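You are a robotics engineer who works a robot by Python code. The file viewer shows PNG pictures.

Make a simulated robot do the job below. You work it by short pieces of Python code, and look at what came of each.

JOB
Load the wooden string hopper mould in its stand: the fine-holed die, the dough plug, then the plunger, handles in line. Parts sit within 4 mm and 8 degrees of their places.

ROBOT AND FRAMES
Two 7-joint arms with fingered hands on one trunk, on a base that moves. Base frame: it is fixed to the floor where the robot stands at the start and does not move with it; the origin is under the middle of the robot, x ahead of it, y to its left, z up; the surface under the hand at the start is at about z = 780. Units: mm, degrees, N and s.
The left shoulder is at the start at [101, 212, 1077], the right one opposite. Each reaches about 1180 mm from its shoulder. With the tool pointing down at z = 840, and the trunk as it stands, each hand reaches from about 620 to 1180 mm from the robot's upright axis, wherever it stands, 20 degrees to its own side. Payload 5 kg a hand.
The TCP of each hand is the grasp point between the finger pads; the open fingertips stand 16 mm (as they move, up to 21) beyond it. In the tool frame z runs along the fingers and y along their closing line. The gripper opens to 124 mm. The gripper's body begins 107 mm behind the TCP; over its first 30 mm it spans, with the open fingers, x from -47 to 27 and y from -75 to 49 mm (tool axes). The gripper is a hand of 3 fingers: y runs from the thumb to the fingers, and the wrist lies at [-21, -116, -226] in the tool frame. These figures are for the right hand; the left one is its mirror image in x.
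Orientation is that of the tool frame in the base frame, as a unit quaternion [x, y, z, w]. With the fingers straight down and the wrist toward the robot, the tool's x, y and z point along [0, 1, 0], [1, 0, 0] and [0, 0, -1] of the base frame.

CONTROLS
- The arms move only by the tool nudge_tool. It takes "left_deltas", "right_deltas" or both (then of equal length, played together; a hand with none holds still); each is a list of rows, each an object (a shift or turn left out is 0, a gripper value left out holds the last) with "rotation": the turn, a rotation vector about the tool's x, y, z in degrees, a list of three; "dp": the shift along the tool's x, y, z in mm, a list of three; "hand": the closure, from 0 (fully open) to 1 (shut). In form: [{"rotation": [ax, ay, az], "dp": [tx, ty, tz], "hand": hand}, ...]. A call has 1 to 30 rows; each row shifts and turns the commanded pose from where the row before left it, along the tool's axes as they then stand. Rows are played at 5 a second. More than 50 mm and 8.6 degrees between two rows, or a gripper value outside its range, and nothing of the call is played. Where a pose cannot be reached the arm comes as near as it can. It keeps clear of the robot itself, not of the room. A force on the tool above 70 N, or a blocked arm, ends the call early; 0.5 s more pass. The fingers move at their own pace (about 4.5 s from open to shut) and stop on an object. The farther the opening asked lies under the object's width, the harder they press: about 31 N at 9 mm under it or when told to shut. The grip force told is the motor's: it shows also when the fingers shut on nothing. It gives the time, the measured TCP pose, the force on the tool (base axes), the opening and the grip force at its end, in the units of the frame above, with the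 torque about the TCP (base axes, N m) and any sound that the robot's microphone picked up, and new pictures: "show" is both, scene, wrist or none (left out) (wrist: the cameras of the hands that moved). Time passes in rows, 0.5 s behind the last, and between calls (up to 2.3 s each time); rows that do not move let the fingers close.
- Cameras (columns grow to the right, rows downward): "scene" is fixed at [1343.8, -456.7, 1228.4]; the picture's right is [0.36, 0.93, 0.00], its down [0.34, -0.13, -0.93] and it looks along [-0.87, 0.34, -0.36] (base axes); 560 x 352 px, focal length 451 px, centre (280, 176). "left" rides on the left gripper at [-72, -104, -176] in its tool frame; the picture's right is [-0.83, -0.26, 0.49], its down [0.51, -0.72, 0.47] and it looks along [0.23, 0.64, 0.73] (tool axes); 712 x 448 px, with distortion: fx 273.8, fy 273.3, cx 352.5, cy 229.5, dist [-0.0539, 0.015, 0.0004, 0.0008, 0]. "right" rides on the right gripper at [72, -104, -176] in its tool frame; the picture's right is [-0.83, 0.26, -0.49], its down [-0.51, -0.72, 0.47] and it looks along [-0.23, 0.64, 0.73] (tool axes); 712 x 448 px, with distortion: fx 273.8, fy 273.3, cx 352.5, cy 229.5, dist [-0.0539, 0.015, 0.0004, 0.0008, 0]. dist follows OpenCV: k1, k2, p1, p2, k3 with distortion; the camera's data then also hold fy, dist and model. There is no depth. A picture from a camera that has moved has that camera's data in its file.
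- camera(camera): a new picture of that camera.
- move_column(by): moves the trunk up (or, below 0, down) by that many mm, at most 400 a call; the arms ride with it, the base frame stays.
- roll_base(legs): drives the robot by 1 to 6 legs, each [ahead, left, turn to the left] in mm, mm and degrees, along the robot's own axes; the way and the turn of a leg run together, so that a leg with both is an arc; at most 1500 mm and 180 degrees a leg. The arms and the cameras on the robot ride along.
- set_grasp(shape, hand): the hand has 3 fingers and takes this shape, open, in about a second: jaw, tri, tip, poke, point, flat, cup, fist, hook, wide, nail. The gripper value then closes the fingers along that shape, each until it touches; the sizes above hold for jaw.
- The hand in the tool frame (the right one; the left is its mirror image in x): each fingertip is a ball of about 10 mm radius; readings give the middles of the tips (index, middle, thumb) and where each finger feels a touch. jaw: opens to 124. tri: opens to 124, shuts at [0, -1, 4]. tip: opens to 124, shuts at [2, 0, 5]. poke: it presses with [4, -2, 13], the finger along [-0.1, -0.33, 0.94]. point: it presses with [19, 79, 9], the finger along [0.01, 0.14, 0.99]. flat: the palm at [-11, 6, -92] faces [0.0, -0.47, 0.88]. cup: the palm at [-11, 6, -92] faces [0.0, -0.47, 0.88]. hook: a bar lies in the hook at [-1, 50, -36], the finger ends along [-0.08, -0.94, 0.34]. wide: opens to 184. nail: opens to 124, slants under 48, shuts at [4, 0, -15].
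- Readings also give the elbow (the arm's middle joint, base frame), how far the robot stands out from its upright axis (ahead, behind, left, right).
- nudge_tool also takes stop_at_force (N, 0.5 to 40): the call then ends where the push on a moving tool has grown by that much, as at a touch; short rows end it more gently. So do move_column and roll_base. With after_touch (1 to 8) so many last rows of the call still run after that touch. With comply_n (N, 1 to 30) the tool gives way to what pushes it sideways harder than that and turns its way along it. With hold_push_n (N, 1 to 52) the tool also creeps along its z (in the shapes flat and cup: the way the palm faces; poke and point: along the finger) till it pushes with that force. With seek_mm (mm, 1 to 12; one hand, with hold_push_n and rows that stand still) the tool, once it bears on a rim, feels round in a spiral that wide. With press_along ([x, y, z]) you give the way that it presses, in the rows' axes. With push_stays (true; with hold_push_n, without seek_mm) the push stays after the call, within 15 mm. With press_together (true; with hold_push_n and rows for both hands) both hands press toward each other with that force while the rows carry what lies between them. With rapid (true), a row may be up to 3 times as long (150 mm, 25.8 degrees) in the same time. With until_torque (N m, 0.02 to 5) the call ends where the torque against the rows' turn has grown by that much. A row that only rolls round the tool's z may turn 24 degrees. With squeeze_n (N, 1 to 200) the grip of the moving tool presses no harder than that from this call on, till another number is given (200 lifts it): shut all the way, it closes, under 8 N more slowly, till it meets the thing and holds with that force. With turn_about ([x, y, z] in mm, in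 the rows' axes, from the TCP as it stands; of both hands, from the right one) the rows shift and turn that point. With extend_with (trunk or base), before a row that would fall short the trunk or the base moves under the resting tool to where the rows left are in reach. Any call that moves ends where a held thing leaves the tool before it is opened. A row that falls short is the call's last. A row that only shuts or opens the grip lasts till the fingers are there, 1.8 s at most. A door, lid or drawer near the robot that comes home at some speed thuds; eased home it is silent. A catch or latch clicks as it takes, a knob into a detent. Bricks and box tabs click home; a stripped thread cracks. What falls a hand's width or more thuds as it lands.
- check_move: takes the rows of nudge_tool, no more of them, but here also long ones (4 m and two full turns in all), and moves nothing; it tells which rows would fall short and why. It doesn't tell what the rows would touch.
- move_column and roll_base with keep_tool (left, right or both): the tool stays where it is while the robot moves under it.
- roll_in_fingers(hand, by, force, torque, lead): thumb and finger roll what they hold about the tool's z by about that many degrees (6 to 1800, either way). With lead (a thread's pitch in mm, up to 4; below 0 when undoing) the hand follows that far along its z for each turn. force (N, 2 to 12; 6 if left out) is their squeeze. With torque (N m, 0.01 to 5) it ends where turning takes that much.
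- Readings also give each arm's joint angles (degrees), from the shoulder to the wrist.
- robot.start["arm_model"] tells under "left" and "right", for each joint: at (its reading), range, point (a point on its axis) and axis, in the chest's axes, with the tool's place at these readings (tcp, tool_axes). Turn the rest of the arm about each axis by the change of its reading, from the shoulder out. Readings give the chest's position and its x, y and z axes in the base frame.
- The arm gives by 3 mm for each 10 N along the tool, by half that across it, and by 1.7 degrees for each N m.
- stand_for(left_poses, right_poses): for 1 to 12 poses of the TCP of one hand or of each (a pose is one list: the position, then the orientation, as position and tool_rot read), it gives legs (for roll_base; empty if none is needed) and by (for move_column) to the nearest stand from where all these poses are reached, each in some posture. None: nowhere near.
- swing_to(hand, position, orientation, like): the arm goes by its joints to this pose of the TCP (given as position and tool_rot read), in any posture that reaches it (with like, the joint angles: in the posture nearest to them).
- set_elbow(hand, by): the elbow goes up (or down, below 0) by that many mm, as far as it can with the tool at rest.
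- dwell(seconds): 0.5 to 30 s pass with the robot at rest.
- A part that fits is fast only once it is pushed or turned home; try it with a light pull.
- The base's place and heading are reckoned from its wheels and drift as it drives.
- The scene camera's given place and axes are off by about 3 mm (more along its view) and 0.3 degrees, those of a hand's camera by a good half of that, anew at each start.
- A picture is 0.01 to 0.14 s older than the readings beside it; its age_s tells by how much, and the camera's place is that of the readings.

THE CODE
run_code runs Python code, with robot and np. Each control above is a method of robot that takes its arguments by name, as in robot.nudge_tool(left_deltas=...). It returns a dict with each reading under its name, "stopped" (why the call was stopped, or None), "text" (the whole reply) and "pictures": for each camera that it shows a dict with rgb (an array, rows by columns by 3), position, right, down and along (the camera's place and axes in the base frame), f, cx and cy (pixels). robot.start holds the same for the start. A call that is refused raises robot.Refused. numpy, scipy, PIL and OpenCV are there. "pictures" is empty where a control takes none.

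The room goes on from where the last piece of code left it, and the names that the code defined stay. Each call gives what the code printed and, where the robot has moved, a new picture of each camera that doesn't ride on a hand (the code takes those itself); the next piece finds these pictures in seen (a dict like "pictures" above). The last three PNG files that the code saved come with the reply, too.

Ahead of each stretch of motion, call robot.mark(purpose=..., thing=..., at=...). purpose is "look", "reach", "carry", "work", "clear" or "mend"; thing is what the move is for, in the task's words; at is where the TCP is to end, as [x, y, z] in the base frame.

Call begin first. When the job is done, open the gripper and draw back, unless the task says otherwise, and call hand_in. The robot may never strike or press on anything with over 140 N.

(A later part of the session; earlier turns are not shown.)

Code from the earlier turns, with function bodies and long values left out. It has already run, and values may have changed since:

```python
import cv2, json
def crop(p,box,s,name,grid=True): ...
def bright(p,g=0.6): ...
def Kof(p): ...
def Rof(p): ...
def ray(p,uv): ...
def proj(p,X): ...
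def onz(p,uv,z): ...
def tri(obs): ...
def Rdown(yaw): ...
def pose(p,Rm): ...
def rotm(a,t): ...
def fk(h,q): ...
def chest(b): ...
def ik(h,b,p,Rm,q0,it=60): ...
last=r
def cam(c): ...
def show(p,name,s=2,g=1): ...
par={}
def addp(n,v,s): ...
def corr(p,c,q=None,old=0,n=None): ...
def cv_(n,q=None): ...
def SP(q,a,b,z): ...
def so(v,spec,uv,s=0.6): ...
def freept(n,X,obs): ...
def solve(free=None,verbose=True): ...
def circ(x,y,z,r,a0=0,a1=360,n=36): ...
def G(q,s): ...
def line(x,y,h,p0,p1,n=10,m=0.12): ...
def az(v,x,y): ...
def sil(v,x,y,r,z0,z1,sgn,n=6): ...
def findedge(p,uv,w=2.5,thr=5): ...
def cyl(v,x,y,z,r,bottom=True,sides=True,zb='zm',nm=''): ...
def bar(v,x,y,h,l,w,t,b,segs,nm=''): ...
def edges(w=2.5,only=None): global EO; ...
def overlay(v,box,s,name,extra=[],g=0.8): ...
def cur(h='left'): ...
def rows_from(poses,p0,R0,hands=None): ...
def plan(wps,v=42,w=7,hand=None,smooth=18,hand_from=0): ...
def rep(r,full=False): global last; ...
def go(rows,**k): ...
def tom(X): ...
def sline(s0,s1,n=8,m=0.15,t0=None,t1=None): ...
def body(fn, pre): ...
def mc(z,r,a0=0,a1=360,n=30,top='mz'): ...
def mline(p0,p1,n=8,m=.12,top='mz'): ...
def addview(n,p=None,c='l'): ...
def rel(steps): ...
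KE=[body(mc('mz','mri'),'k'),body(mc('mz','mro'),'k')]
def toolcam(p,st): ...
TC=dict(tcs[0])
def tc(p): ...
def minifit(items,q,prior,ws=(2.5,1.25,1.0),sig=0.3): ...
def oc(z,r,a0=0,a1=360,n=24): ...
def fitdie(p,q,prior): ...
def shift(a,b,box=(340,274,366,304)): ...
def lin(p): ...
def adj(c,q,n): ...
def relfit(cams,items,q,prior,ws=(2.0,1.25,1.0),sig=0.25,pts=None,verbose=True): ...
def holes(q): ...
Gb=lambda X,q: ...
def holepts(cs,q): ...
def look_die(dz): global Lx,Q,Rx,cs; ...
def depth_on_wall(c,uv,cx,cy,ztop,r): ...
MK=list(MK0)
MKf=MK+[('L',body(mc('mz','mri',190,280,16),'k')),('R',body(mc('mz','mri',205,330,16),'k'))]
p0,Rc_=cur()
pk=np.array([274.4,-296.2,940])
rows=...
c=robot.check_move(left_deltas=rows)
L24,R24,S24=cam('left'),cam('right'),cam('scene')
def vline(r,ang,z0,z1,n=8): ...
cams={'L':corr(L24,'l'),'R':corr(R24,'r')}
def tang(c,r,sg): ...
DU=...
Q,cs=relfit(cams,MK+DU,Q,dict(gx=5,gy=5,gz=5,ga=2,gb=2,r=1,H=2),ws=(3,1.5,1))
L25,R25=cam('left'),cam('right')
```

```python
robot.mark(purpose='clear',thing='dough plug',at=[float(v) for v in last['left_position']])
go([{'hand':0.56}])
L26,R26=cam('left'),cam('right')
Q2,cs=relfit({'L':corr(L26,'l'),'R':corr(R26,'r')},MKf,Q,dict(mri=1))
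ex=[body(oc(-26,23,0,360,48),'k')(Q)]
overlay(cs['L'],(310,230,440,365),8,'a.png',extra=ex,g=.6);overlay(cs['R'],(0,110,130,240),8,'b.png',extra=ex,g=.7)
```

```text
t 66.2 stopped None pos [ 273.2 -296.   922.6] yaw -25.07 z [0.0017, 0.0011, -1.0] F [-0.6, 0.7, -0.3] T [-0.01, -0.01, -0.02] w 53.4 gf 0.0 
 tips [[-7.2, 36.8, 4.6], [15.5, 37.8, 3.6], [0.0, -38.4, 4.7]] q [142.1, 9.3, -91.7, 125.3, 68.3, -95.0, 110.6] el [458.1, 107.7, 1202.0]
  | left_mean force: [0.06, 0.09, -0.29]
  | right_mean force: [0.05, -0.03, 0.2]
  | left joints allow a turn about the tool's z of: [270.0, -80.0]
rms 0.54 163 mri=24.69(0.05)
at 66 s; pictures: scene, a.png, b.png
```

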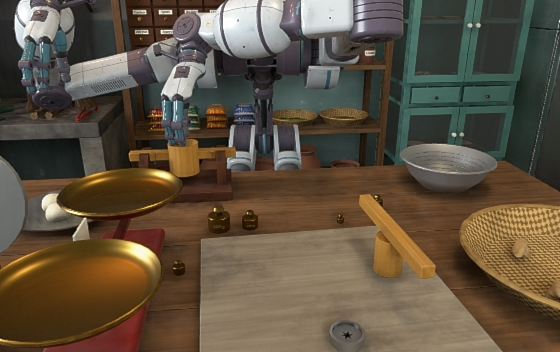

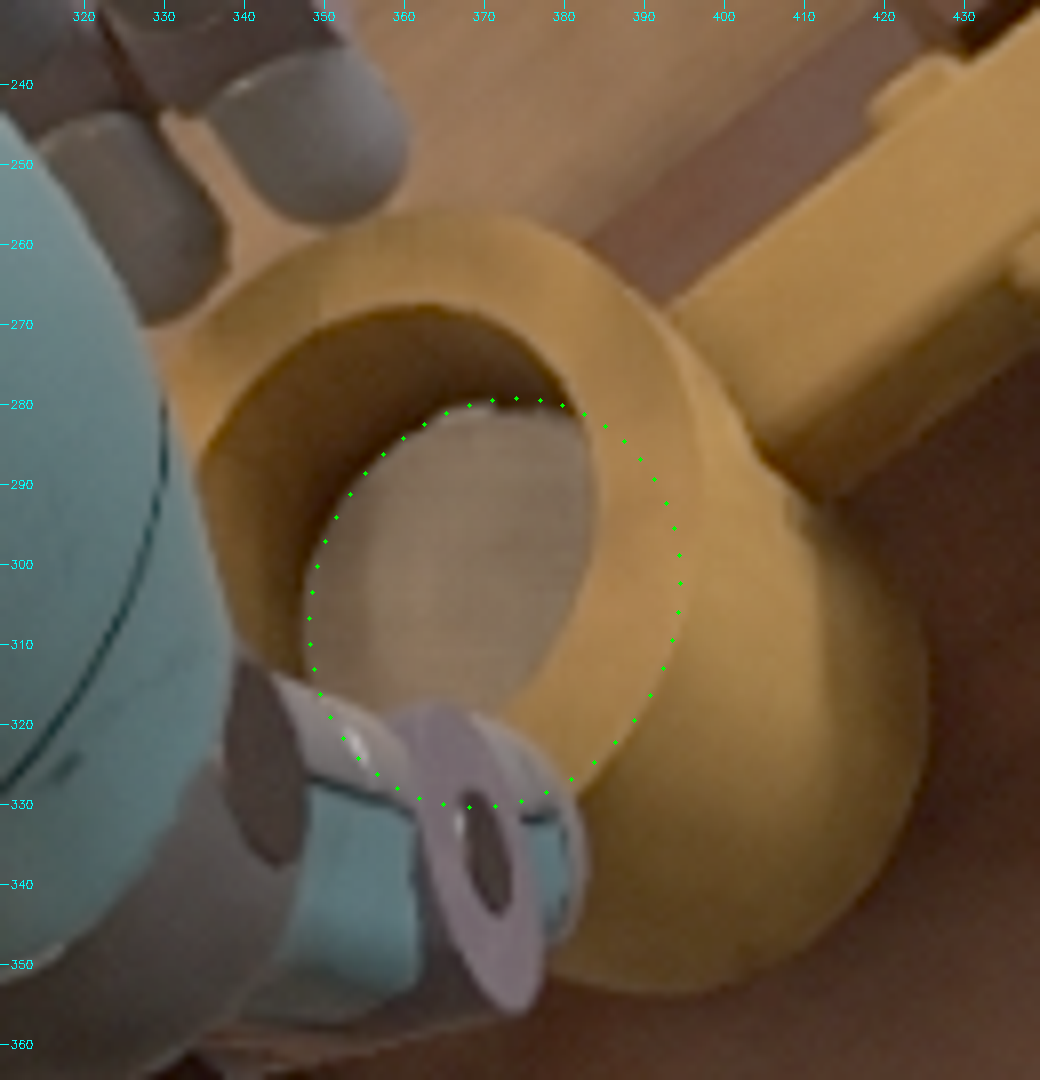

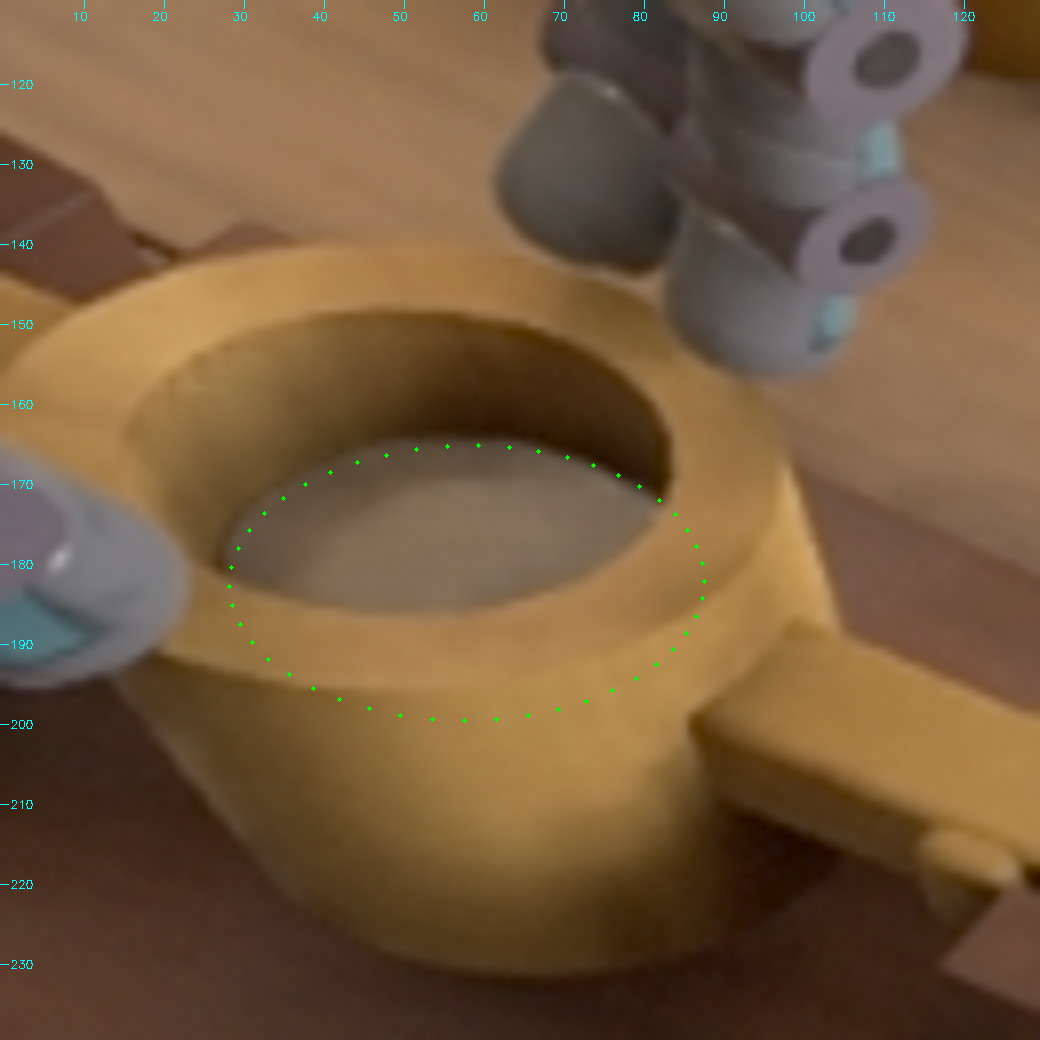

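```python
p0,R0_=cur()
Rp=Rdown(par['ph']-90)
pp=np.array([par['px'],par['py'],915])-Rp@[2,0,0]
robot.mark(purpose='reach',thing='plunger',at=[float(pp[0]),float(pp[1]),878])
rows,poses=plan([(p0+[4,2,45],R0_),((520,-170,985),Rdown(-55)),(pp+[-30,-12,55],Rdown(-97)),(pp,Rp)],v=42,hand=0.68,hand_from=4,smooth=15)
c=robot.check_move(left_deltas=rows);print(len(rows),c['text'])
if 'every row' in c['text']: go(rows)
L27,S27=cam('left'),cam('scene');st27=last
PE=[circ('px','py','pb','pr'),circ('px','py','zm','pr'),line('px','py','ph',('-pl','pw','pt'),('pl','pw','pt'),30,0),line('px','py','ph',('-pl','-pw','pt'),('pl','-pw','pt'),30,0),line('px','py','ph',('-pl','pw','pb'),('pl','pw','pb'),30,0)]
overlay(corr(L27,'l'),(240,170,560,420),4,'a.png',extra=PE);crop(S27,(320,140,460,300),7,'c.png')
```

```text
18 every row is in reach
left fingertips at the last pose, as now bent (base frame): [[772.0, -69.0, 908.0], [794.0, -73.0, 909.0], [793.0, 3.0, 909.0]]
t 70.2 stopped None pos [785.2 -34.7 912.3] yaw -100.33 z [-0.0025, -0.0058, -1.0] F [-0.7, -0.4, 0.3] T [0.03, 0.02, -0.02] w 41.7 gf 0.0 
 tips [[-7.9, 30.5, 5.4], [15.6, 30.1, 5.1], [-0.6, -30.8, 3.3]] q [124.5, 37.9, -76.7, 60.7, 114.5, -79.6, -59.0] el [481.8, 339.8, 1068.7]
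  | left joints allow a turn about the tool's z of: [50.0, -220.0]
at 70 s; pictures: scene, a.png, c.png
```

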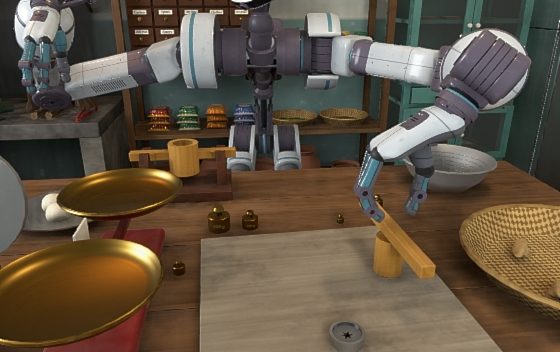

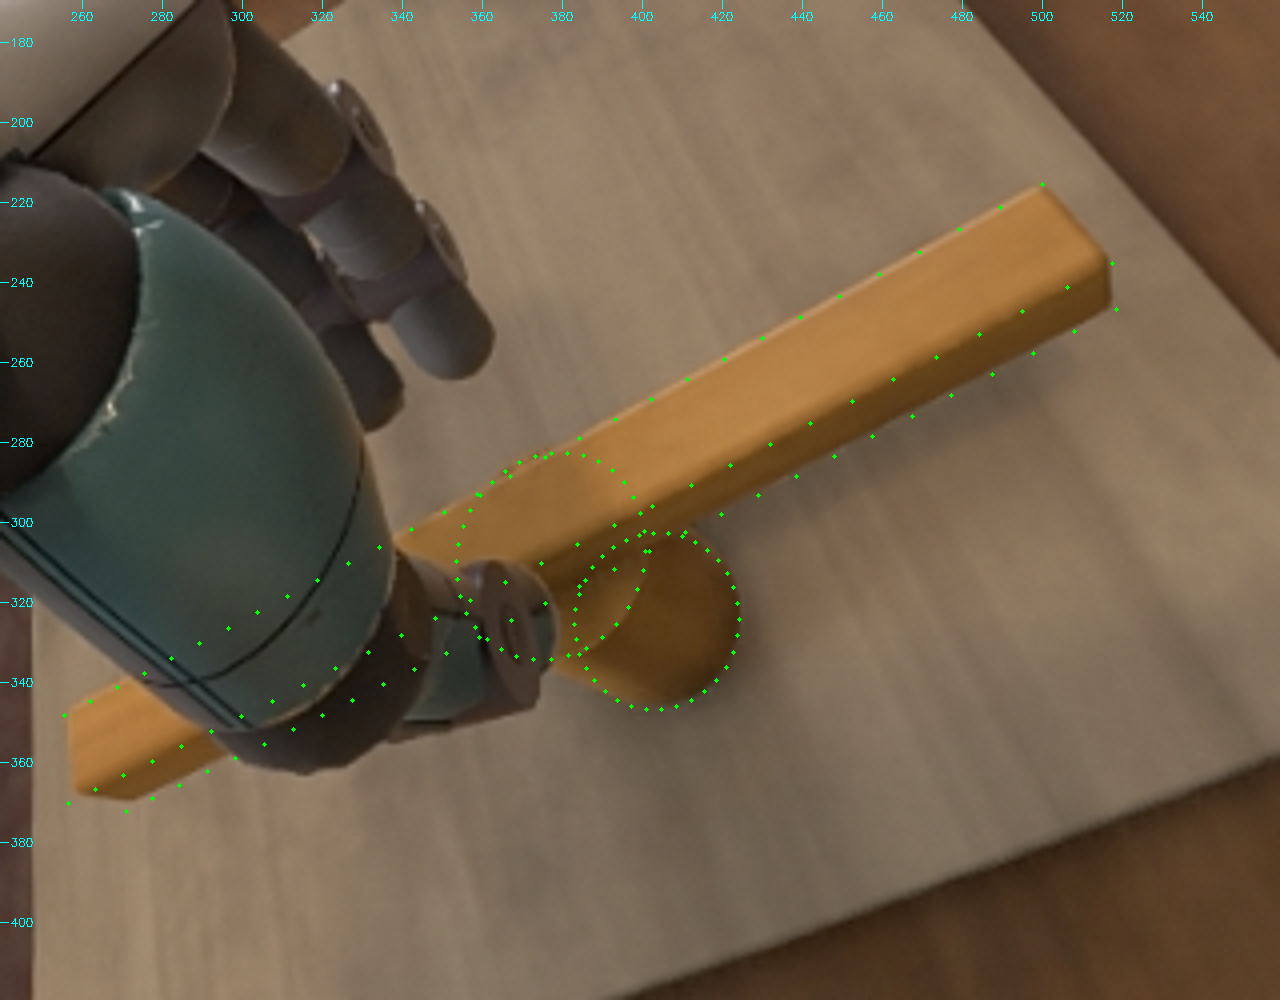

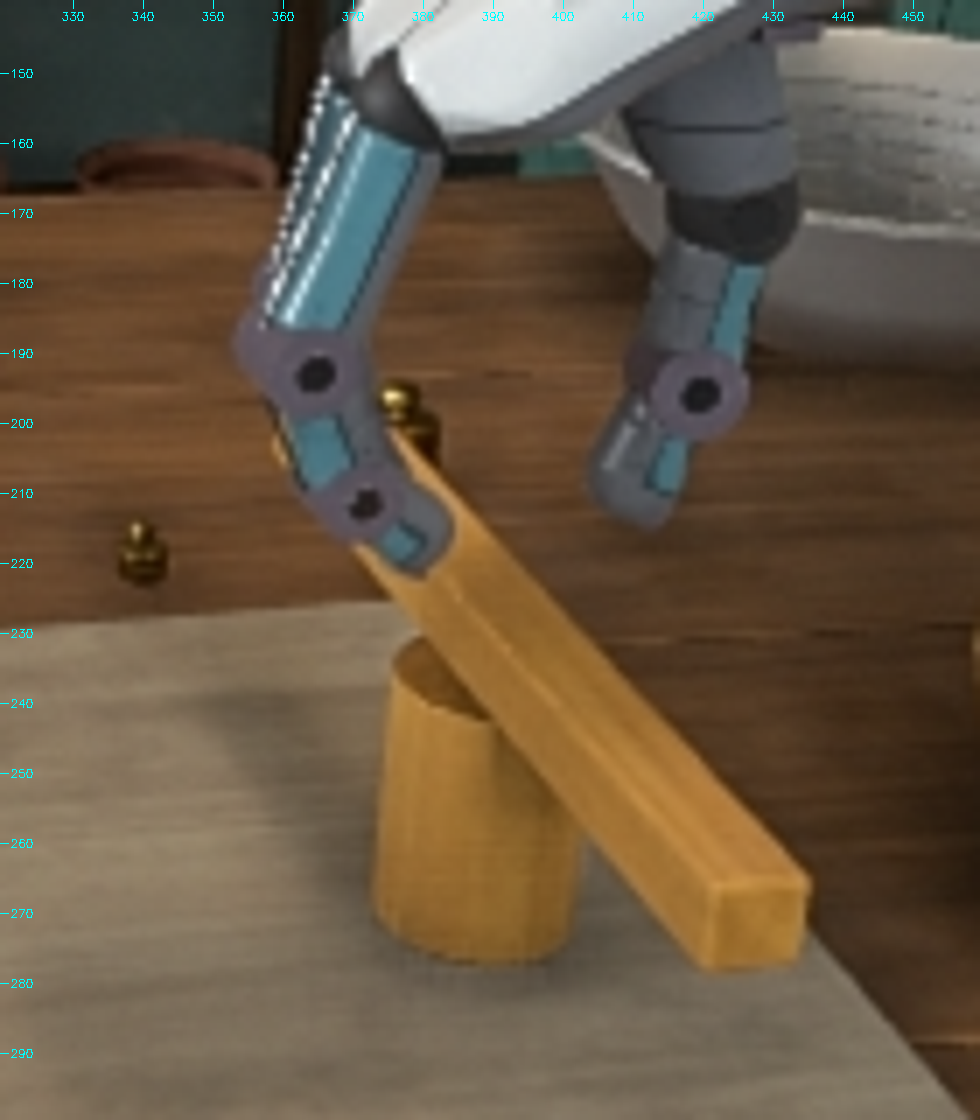

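```python
rows,_=plan([(np.array([786.1,-35.1,877.2]),Rp)],v=14)
go(rows+[{},{'hand':0.97},{},{}],squeeze_n=18)
L28=cam('left');st28=last
overlay(corr(L28,'l'),(220,150,560,400),4,'a.png',extra=PE);crop(cam('scene'),(320,140,460,300),7,'c.png')
```

```text
t 73.4 stopped None pos [786.2 -35.  877.3] yaw -100.44 z [0.004, -0.0004, -1.0] F [-0.1, -0.3, 0.3] T [-0.02, -0.01, 0.01] w 16.9 gf 17.6 
 tips [[-8.5, 16.8, 5.4], [15.7, 15.6, 4.5], [0.9, -21.3, 3.4]] q [122.4, 38.0, -77.7, 61.0, 113.9, -77.4, -60.2] el [477.9, 341.3, 1055.6]
  | left_mean force: [0.11, -0.17, 0.32]
  | left_touch: [[-7.3, 10.2, 5.4], [14.8, 6.3, 4.1], [0.7, -13.0, 3.4]]
  | right_mean force: [-0.09, -0.13, 0.06]
  | left joints allow a turn about the tool's z of: [50.0, -230.0]
at 73 s; pictures: scene, a.png, c.png
```

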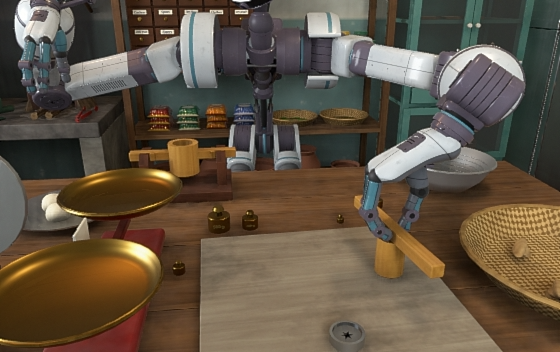

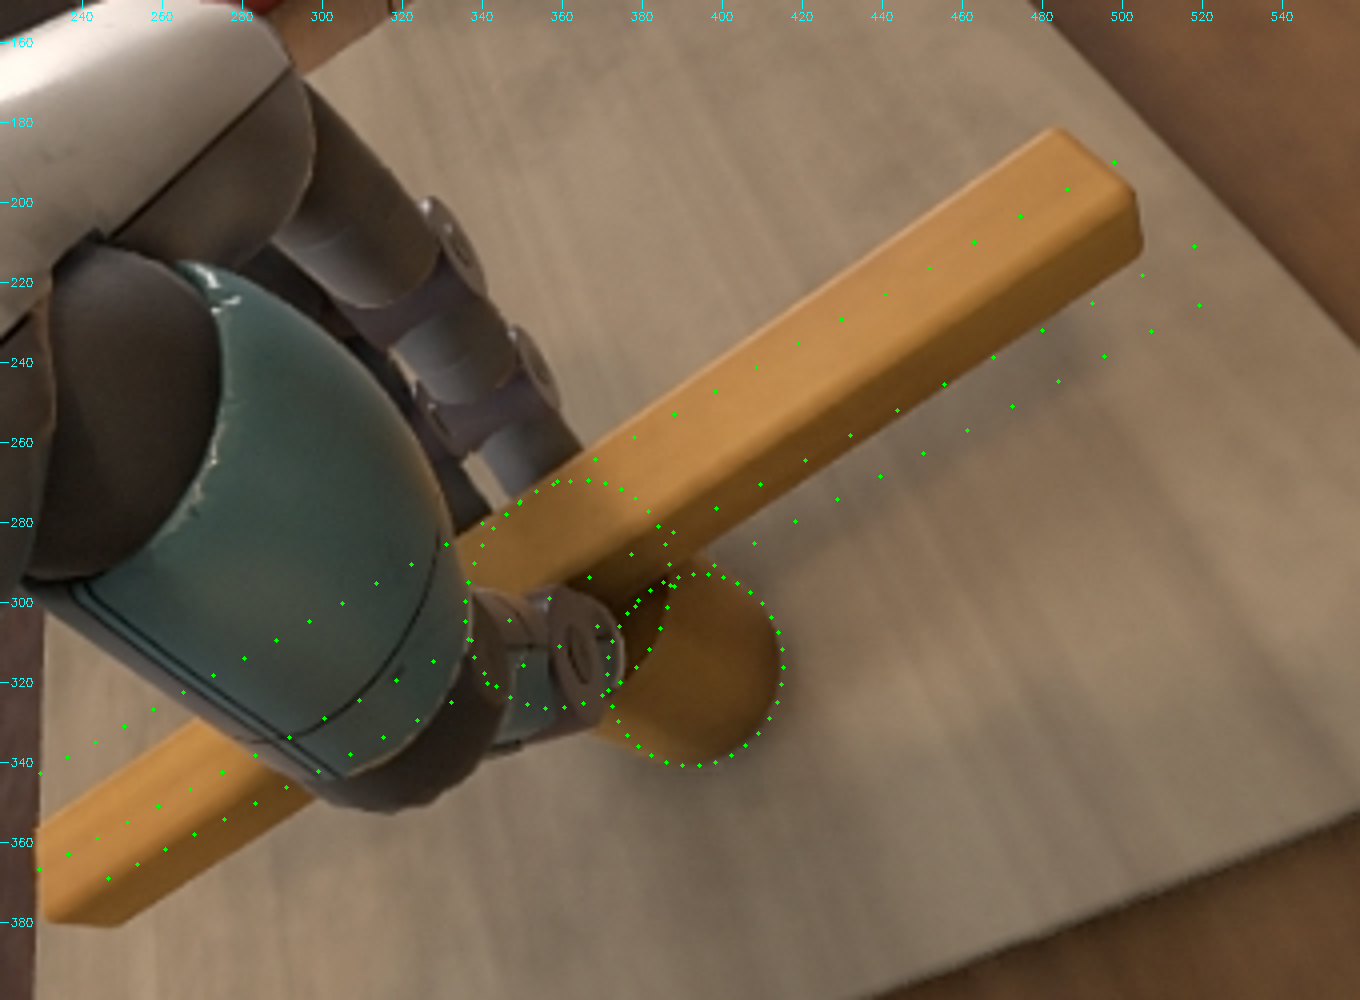

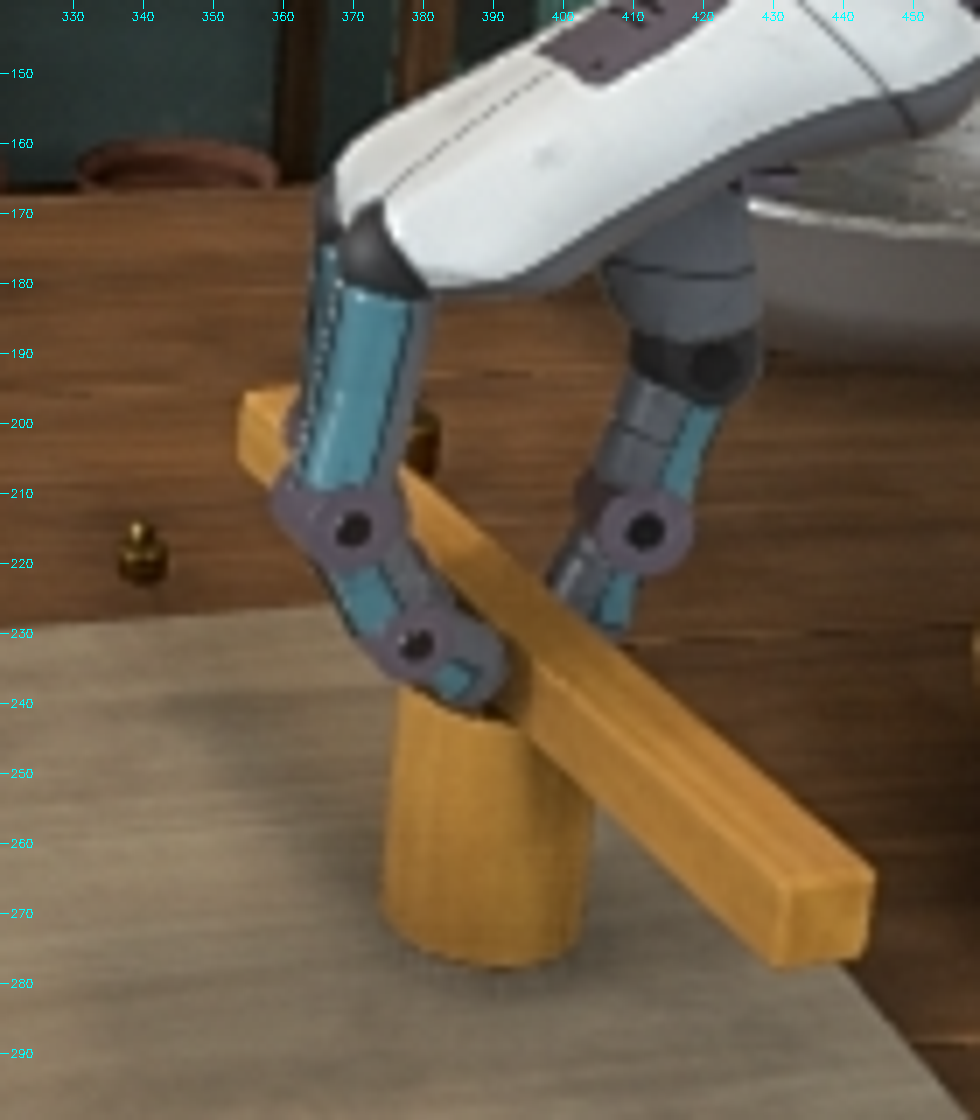

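```python
def pl(p0,p1,n=8,m=.1):
    t=np.linspace(m,1-m,n)[:,None]
    return lambda q:np.array([G(q,s) for s in p0],float)+(np.array([G(q,s) for s in p1],float)-np.array([G(q,s) for s in p0],float))*t
# plunger frame: origin at the bottom centre, x along the handle, +y toward the thumb
def worldcam(p,P_,Rm):
    o=tc(p);o['position']=P_+Rm@TC['position']
    for k in('right','down','along'):o[k]=Rm@TC[k]
    return o
PL=[body(f,'g') for f in[pl((-25,'-W','T'),('-Ln','-W','T'),14),pl((-35,'W','Bt'),('-Ln','W','Bt'),14),pl(('-Ln','-W','T'),('-Ln','W','T'),5,.25),pl((92,'-W','T'),('Ln','-W','T')),pl((85,'W','Bt'),('Ln','W','Bt')),pl(('Ln','-W','T'),('Ln','W','T'),5,.25),oc(0,'r',55,190,20)]]
Q.update(gx=788.3,gy=-33.7,gz=792,gh=-4.8,ga=0,gb=0,W=10.3,T=87.6,Bt=68.0,Ln=127.3,r=23.6)
P_,Rm=cur();c=worldcam(L28,P_,Rm)
Q=minifit([(lin(c),f) for f in PL],Q,dict(gx=4,gy=4,gz=0.7,gh=4,ga=2,gb=2,W=.3,Ln=.5,r=.2),ws=(3,1.5,1))
overlay(c,(220,150,560,400),4,'a.png',extra=[f(Q) for f in PL])
def Rbody(q,pre='g'):return rotm([0,0,1],np.radians(q[pre+'h']))@cv2.Rodrigues(np.radians([q[pre+'a'],q[pre+'b'],0.]))[0]
Rto=Rm.T@Rbody(Q);pto=Rm.T@(np.array([Q['gx'],Q['gy'],Q['gz']])-P_);print(pto)
Rk=rotm([0,0,1],np.radians(Q['kh']))@Rto.T;pk=np.array([Q['kx'],Q['ky'],905+12])-Rk@pto;print(pk,Rk)
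rows,poses=plan([(P_+[-3,0,40],Rm),((690,-85,985),Rdown(-88)),((480,-190,1025),Rdown(-52)),(pk+[22,10,24],Rk),(pk,Rk)],v=32,w=5.5,smooth=15)
c=robot.check_move(left_deltas=rows);print(len(rows),c['text'])
```

```text
rms 0.59 83 gx=788.84(0.30) gy=-34.59(0.58) gz=792.71(0.91) gh=-4.46(0.17) ga=-0.06(0.22) gb=-0.35(0.29) W=10.49(0.09) Ln=126.34(0.67) r=24.16(0.28)
[ 2.19 -0.85 84.6 ]
[ 276.42 -295.24 1001.6 ] [[ 0.34  0.94 -0.  ]
 [ 0.94 -0.34 -0.  ]
 [-0.   -0.   -1.  ]]
23 every row is in reach
left fingertips at the last pose, as now bent (base frame): [[292.0, -310.0, 999.0], [298.0, -287.0, 999.0], [259.0, -290.0, 1001.0]]
at 73 s; pictures: scene, a.png
```

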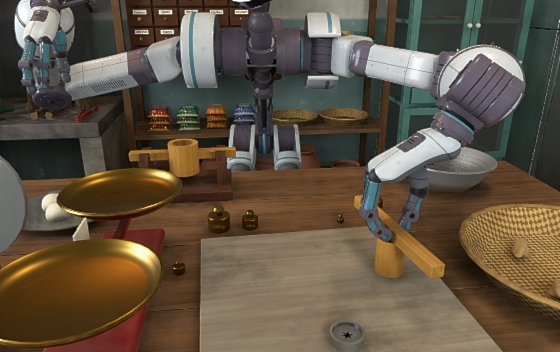

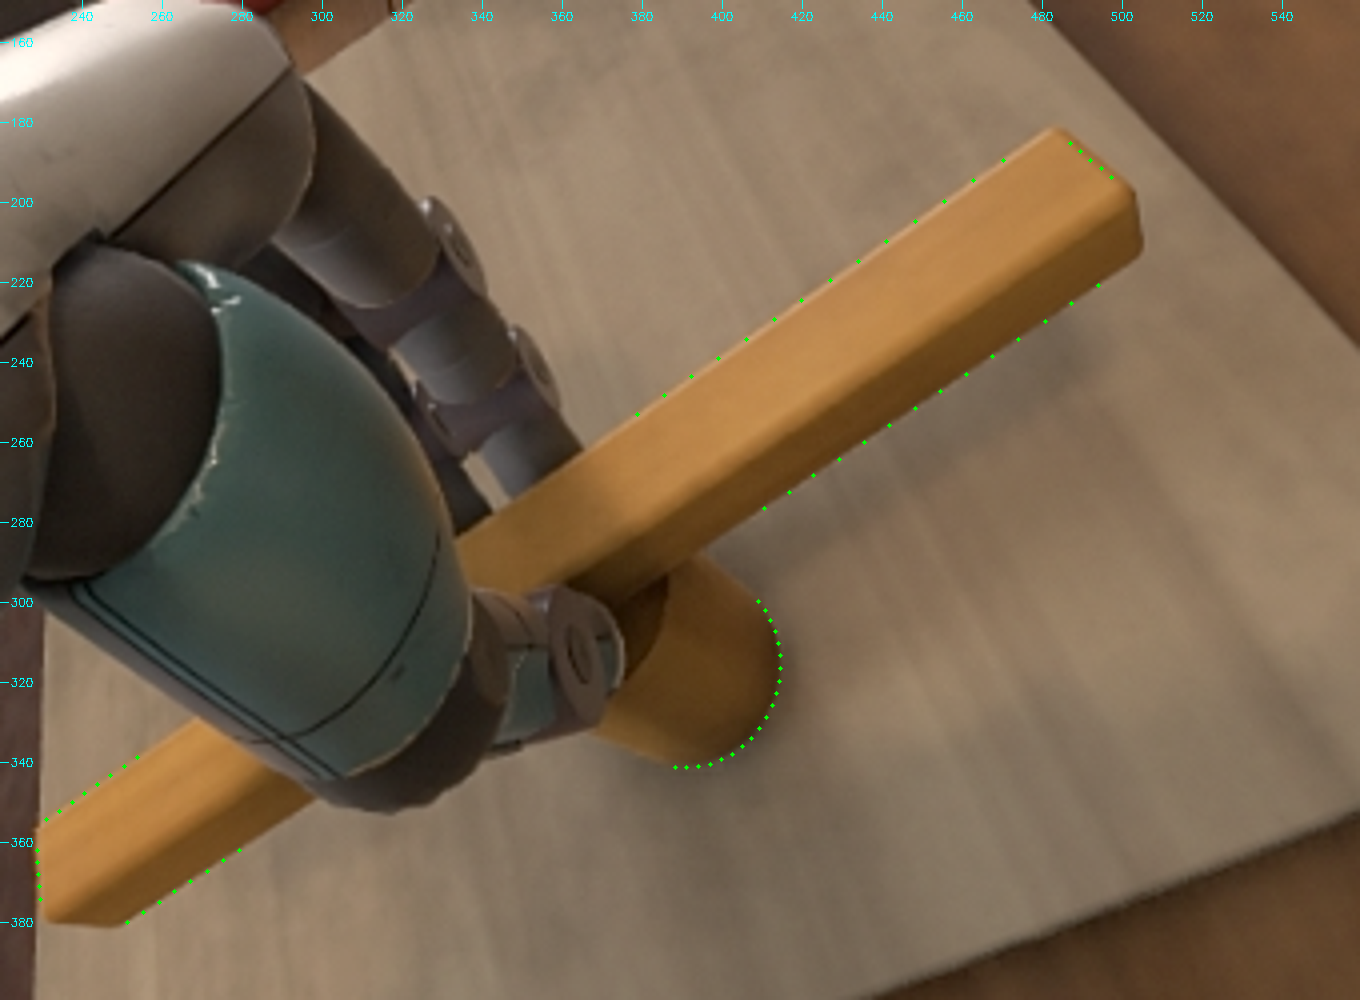

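```python
robot.mark(purpose='carry',thing='plunger',at=[float(pk[0]),float(pk[1]),965])
go(rows)
L29,R29,S29=cam('left'),cam('right'),cam('scene');st29=last
P_,Rm=cur();X=P_+Rm@pto;Q.update(gx=X[0],gy=X[1],gz=X[2]+2,gh=Q['kh'],ga=0,gb=0)
PR=[body(f,'g') for f in[oc(0,'r',85,205,24)]]
overlay(corr(L29,'l'),(220,150,560,400),4,'a.png',extra=KE+[f(Q) for f in PL]);overlay(corr(R29,'r'),(0,60,200,260),6,'b.png',extra=KE+[f(Q) for f in PL[:3]+PR]);crop(bright(S29,0.7),(110,70,270,200),8,'c.png')
```

```text
t 78.4 stopped None pos [ 278.2 -297.9 1003.3] yaw -19.38 z [0.0012, -0.0016, -1.0] F [-0.1, -0.1, -1.7] T [-0.01, -0.02, 0.01] w 16.8 gf 18.5 
 tips [[-8.1, 16.1, 5.0], [15.7, 15.6, 4.5], [0.9, -21.3, 3.4]] q [152.0, 9.3, -89.5, 121.1, 79.5, -94.8, 111.7] el [431.3, 120.7, 1280.6]
  | left_touch: [[-7.4, 10.0, 4.9], [14.9, 7.2, 4.4], [0.5, -12.5, 2.9]]
  | left joints allow a turn about the tool's z of: [260.0, -80.0]
at 78 s; pictures: scene, a.png, b.png, c.png
```

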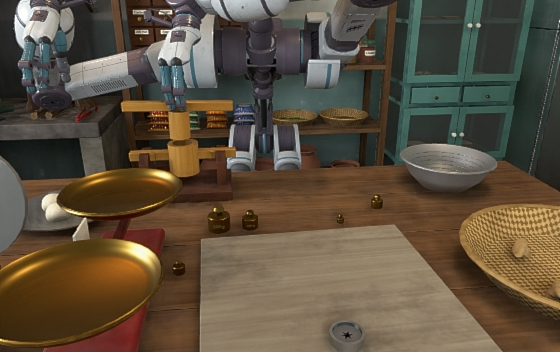

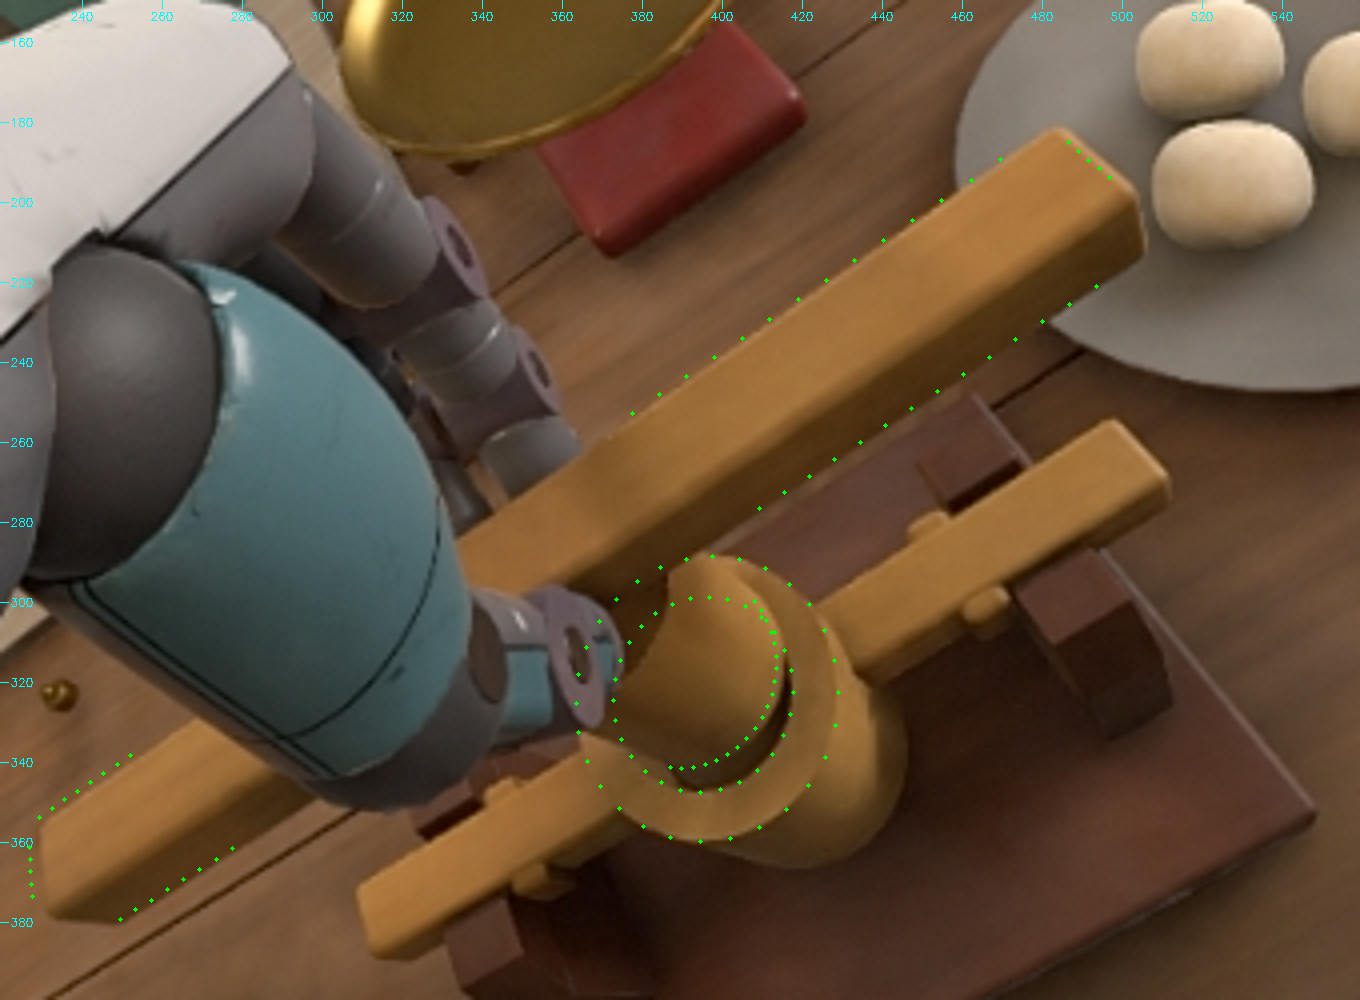

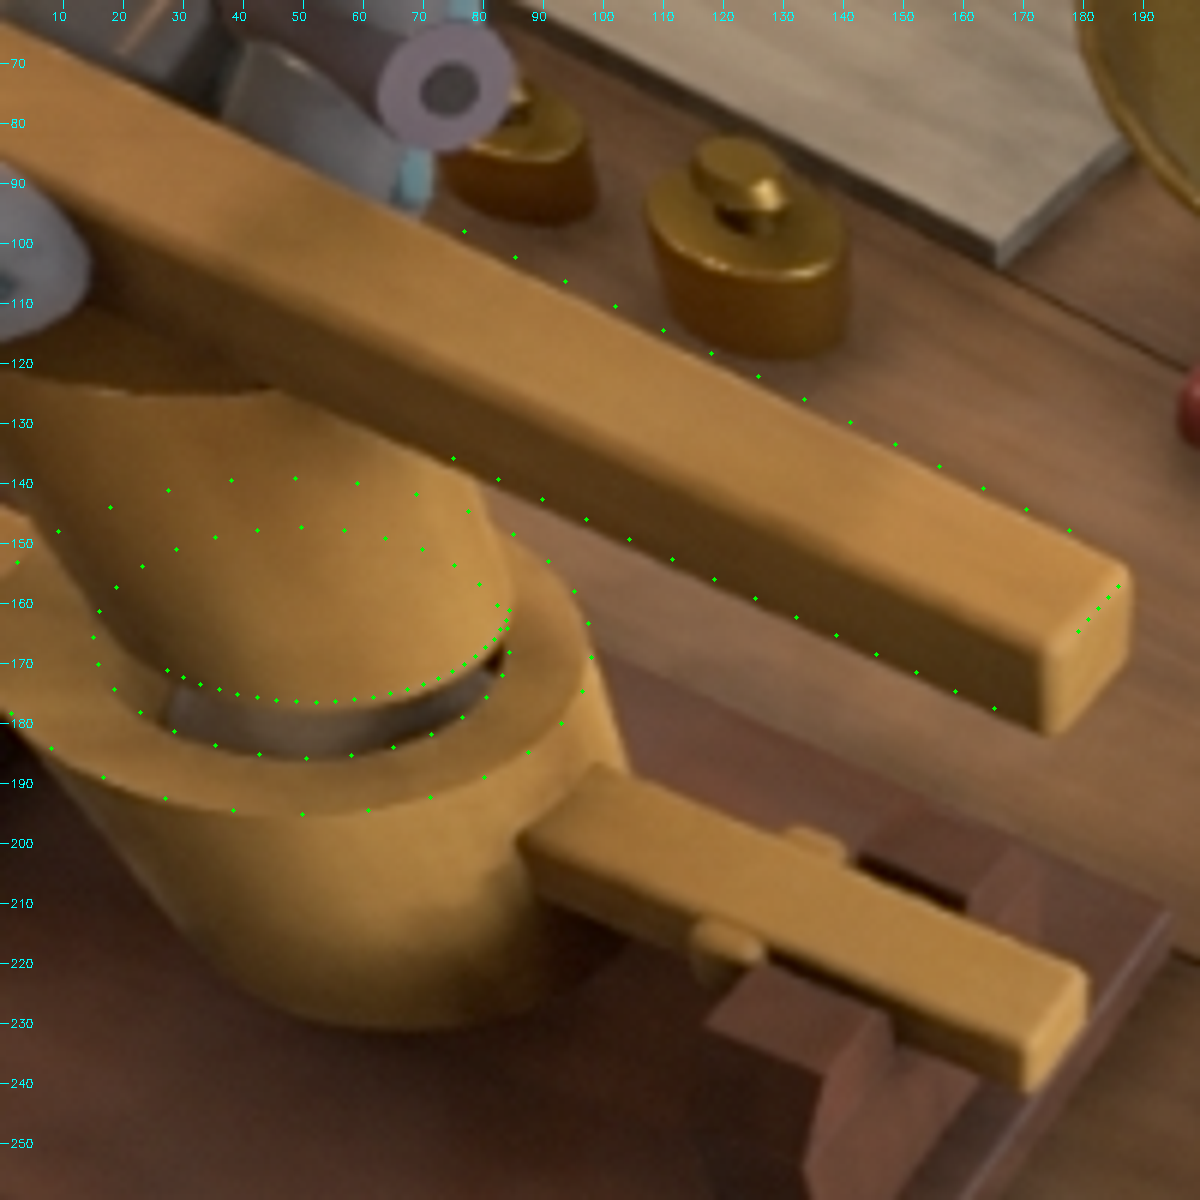

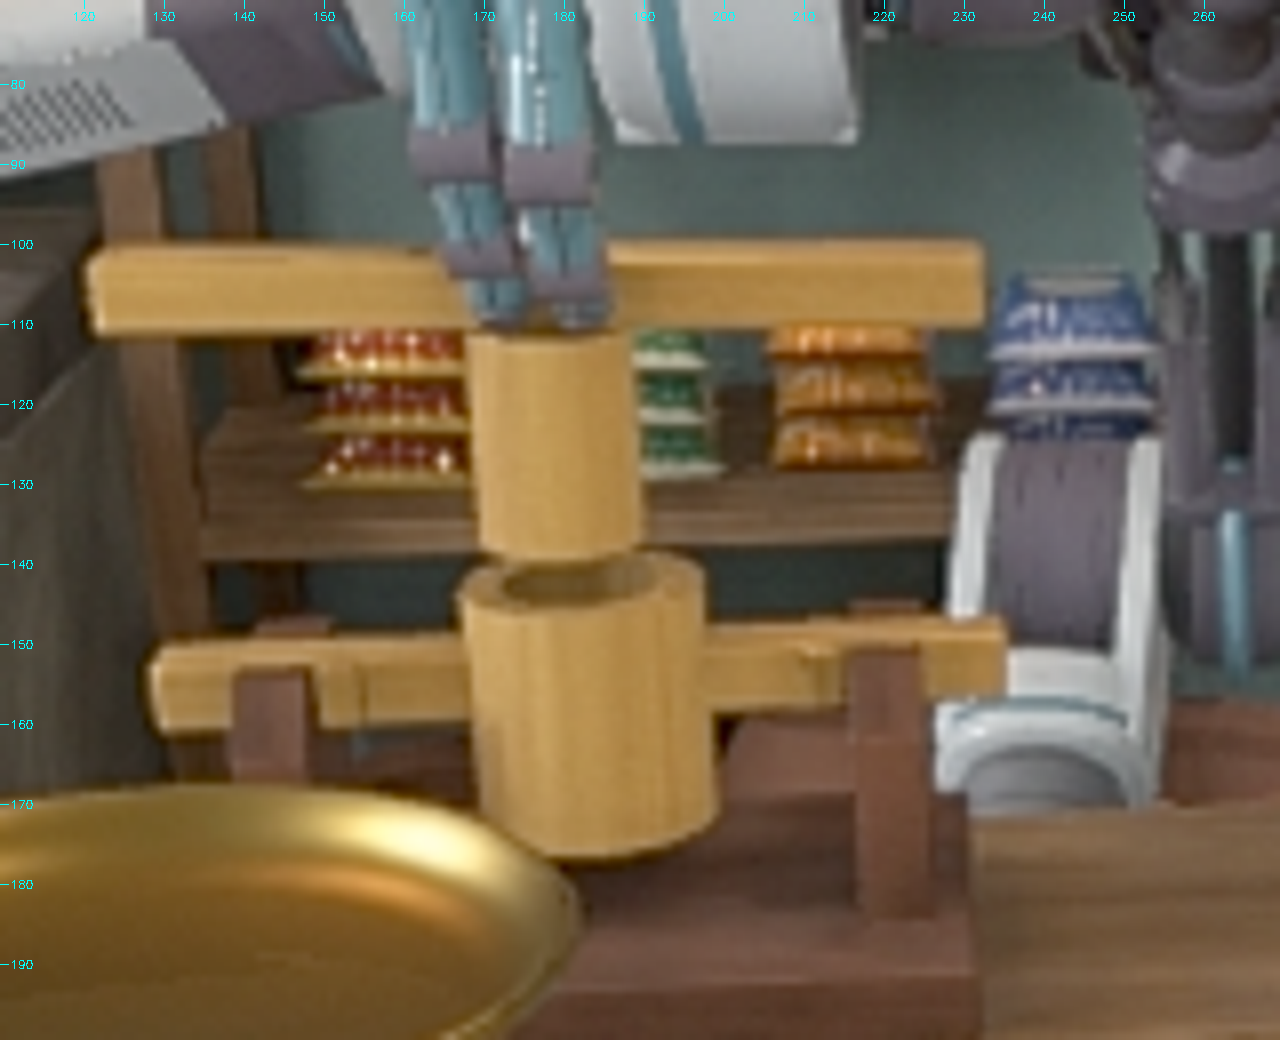

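```python
cams={'L':corr(L29,'l'),'R':corr(R29,'r')}
MKp=[('L',body(f,'k')) for f in[mc('mz','mri',70,150,16),mc('mz','mro',45,75,6),mline((108,'-mw','mt'),('ml','-mw','mt'),4),mline((112,'mw','mb'),('ml','mw','mb'),4),mline(('ml','-mw','mt'),('ml','mw','mt'),5,.25)]]+MK[2:]
PI=[('L',f) for f in PL[:6]]+[('L',body(oc(0,'r',65,160,18),'g'))]+[('R',f) for f in PL[:2]]+[('R',body(f,'g')) for f in[oc(0,'r',90,195,24),vline('r',tang(cams['R'],23.6,1),14,24,5),vline('r',tang(cams['R'],23.6,-1),5,30,8),pl(('-Ln','-W','Bt'),('-Ln','W','Bt'),5,.25)]]
def look_pl(cams,prior):
    global Q,cs
    Q,cs=relfit(cams,MKp+PI,Q,prior,ws=(2.5,1.5,1))
    print('offset',np.array([Q['gx']-Q['kx'],Q['gy']-Q['ky'],Q['gz']-Q['kz'],Q['gh']-Q['kh']]))
    overlay(cs['L'],(340,270,460,380),9,'a.png',extra=[f(Q) for n,f in MKp+PI if n=='L']);overlay(cs['R'],(0,60,200,260),6,'b.png',extra=[f(Q) for n,f in MKp+PI if n=='R'])
look_pl(cams,dict(gx=5,gy=5,gz=5,gh=3,ga=2,gb=2,r=1,W=.5,Ln=1,T=1,Bt=1))
```

```text
rms 0.6 293 gx=276.22(0.23) gy=-297.69(0.20) gz=922.19(0.40) gh=76.13(0.12) ga=0.20(0.20) gb=0.96(0.19) r=24.10(0.09) W=10.78(0.23) Ln=126.83(0.40) T=85.63(0.32) Bt=67.18(0.62)
offset [-0.01 -4.64 14.86 -0.15]
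at 78 s; pictures: a.png, b.png
```

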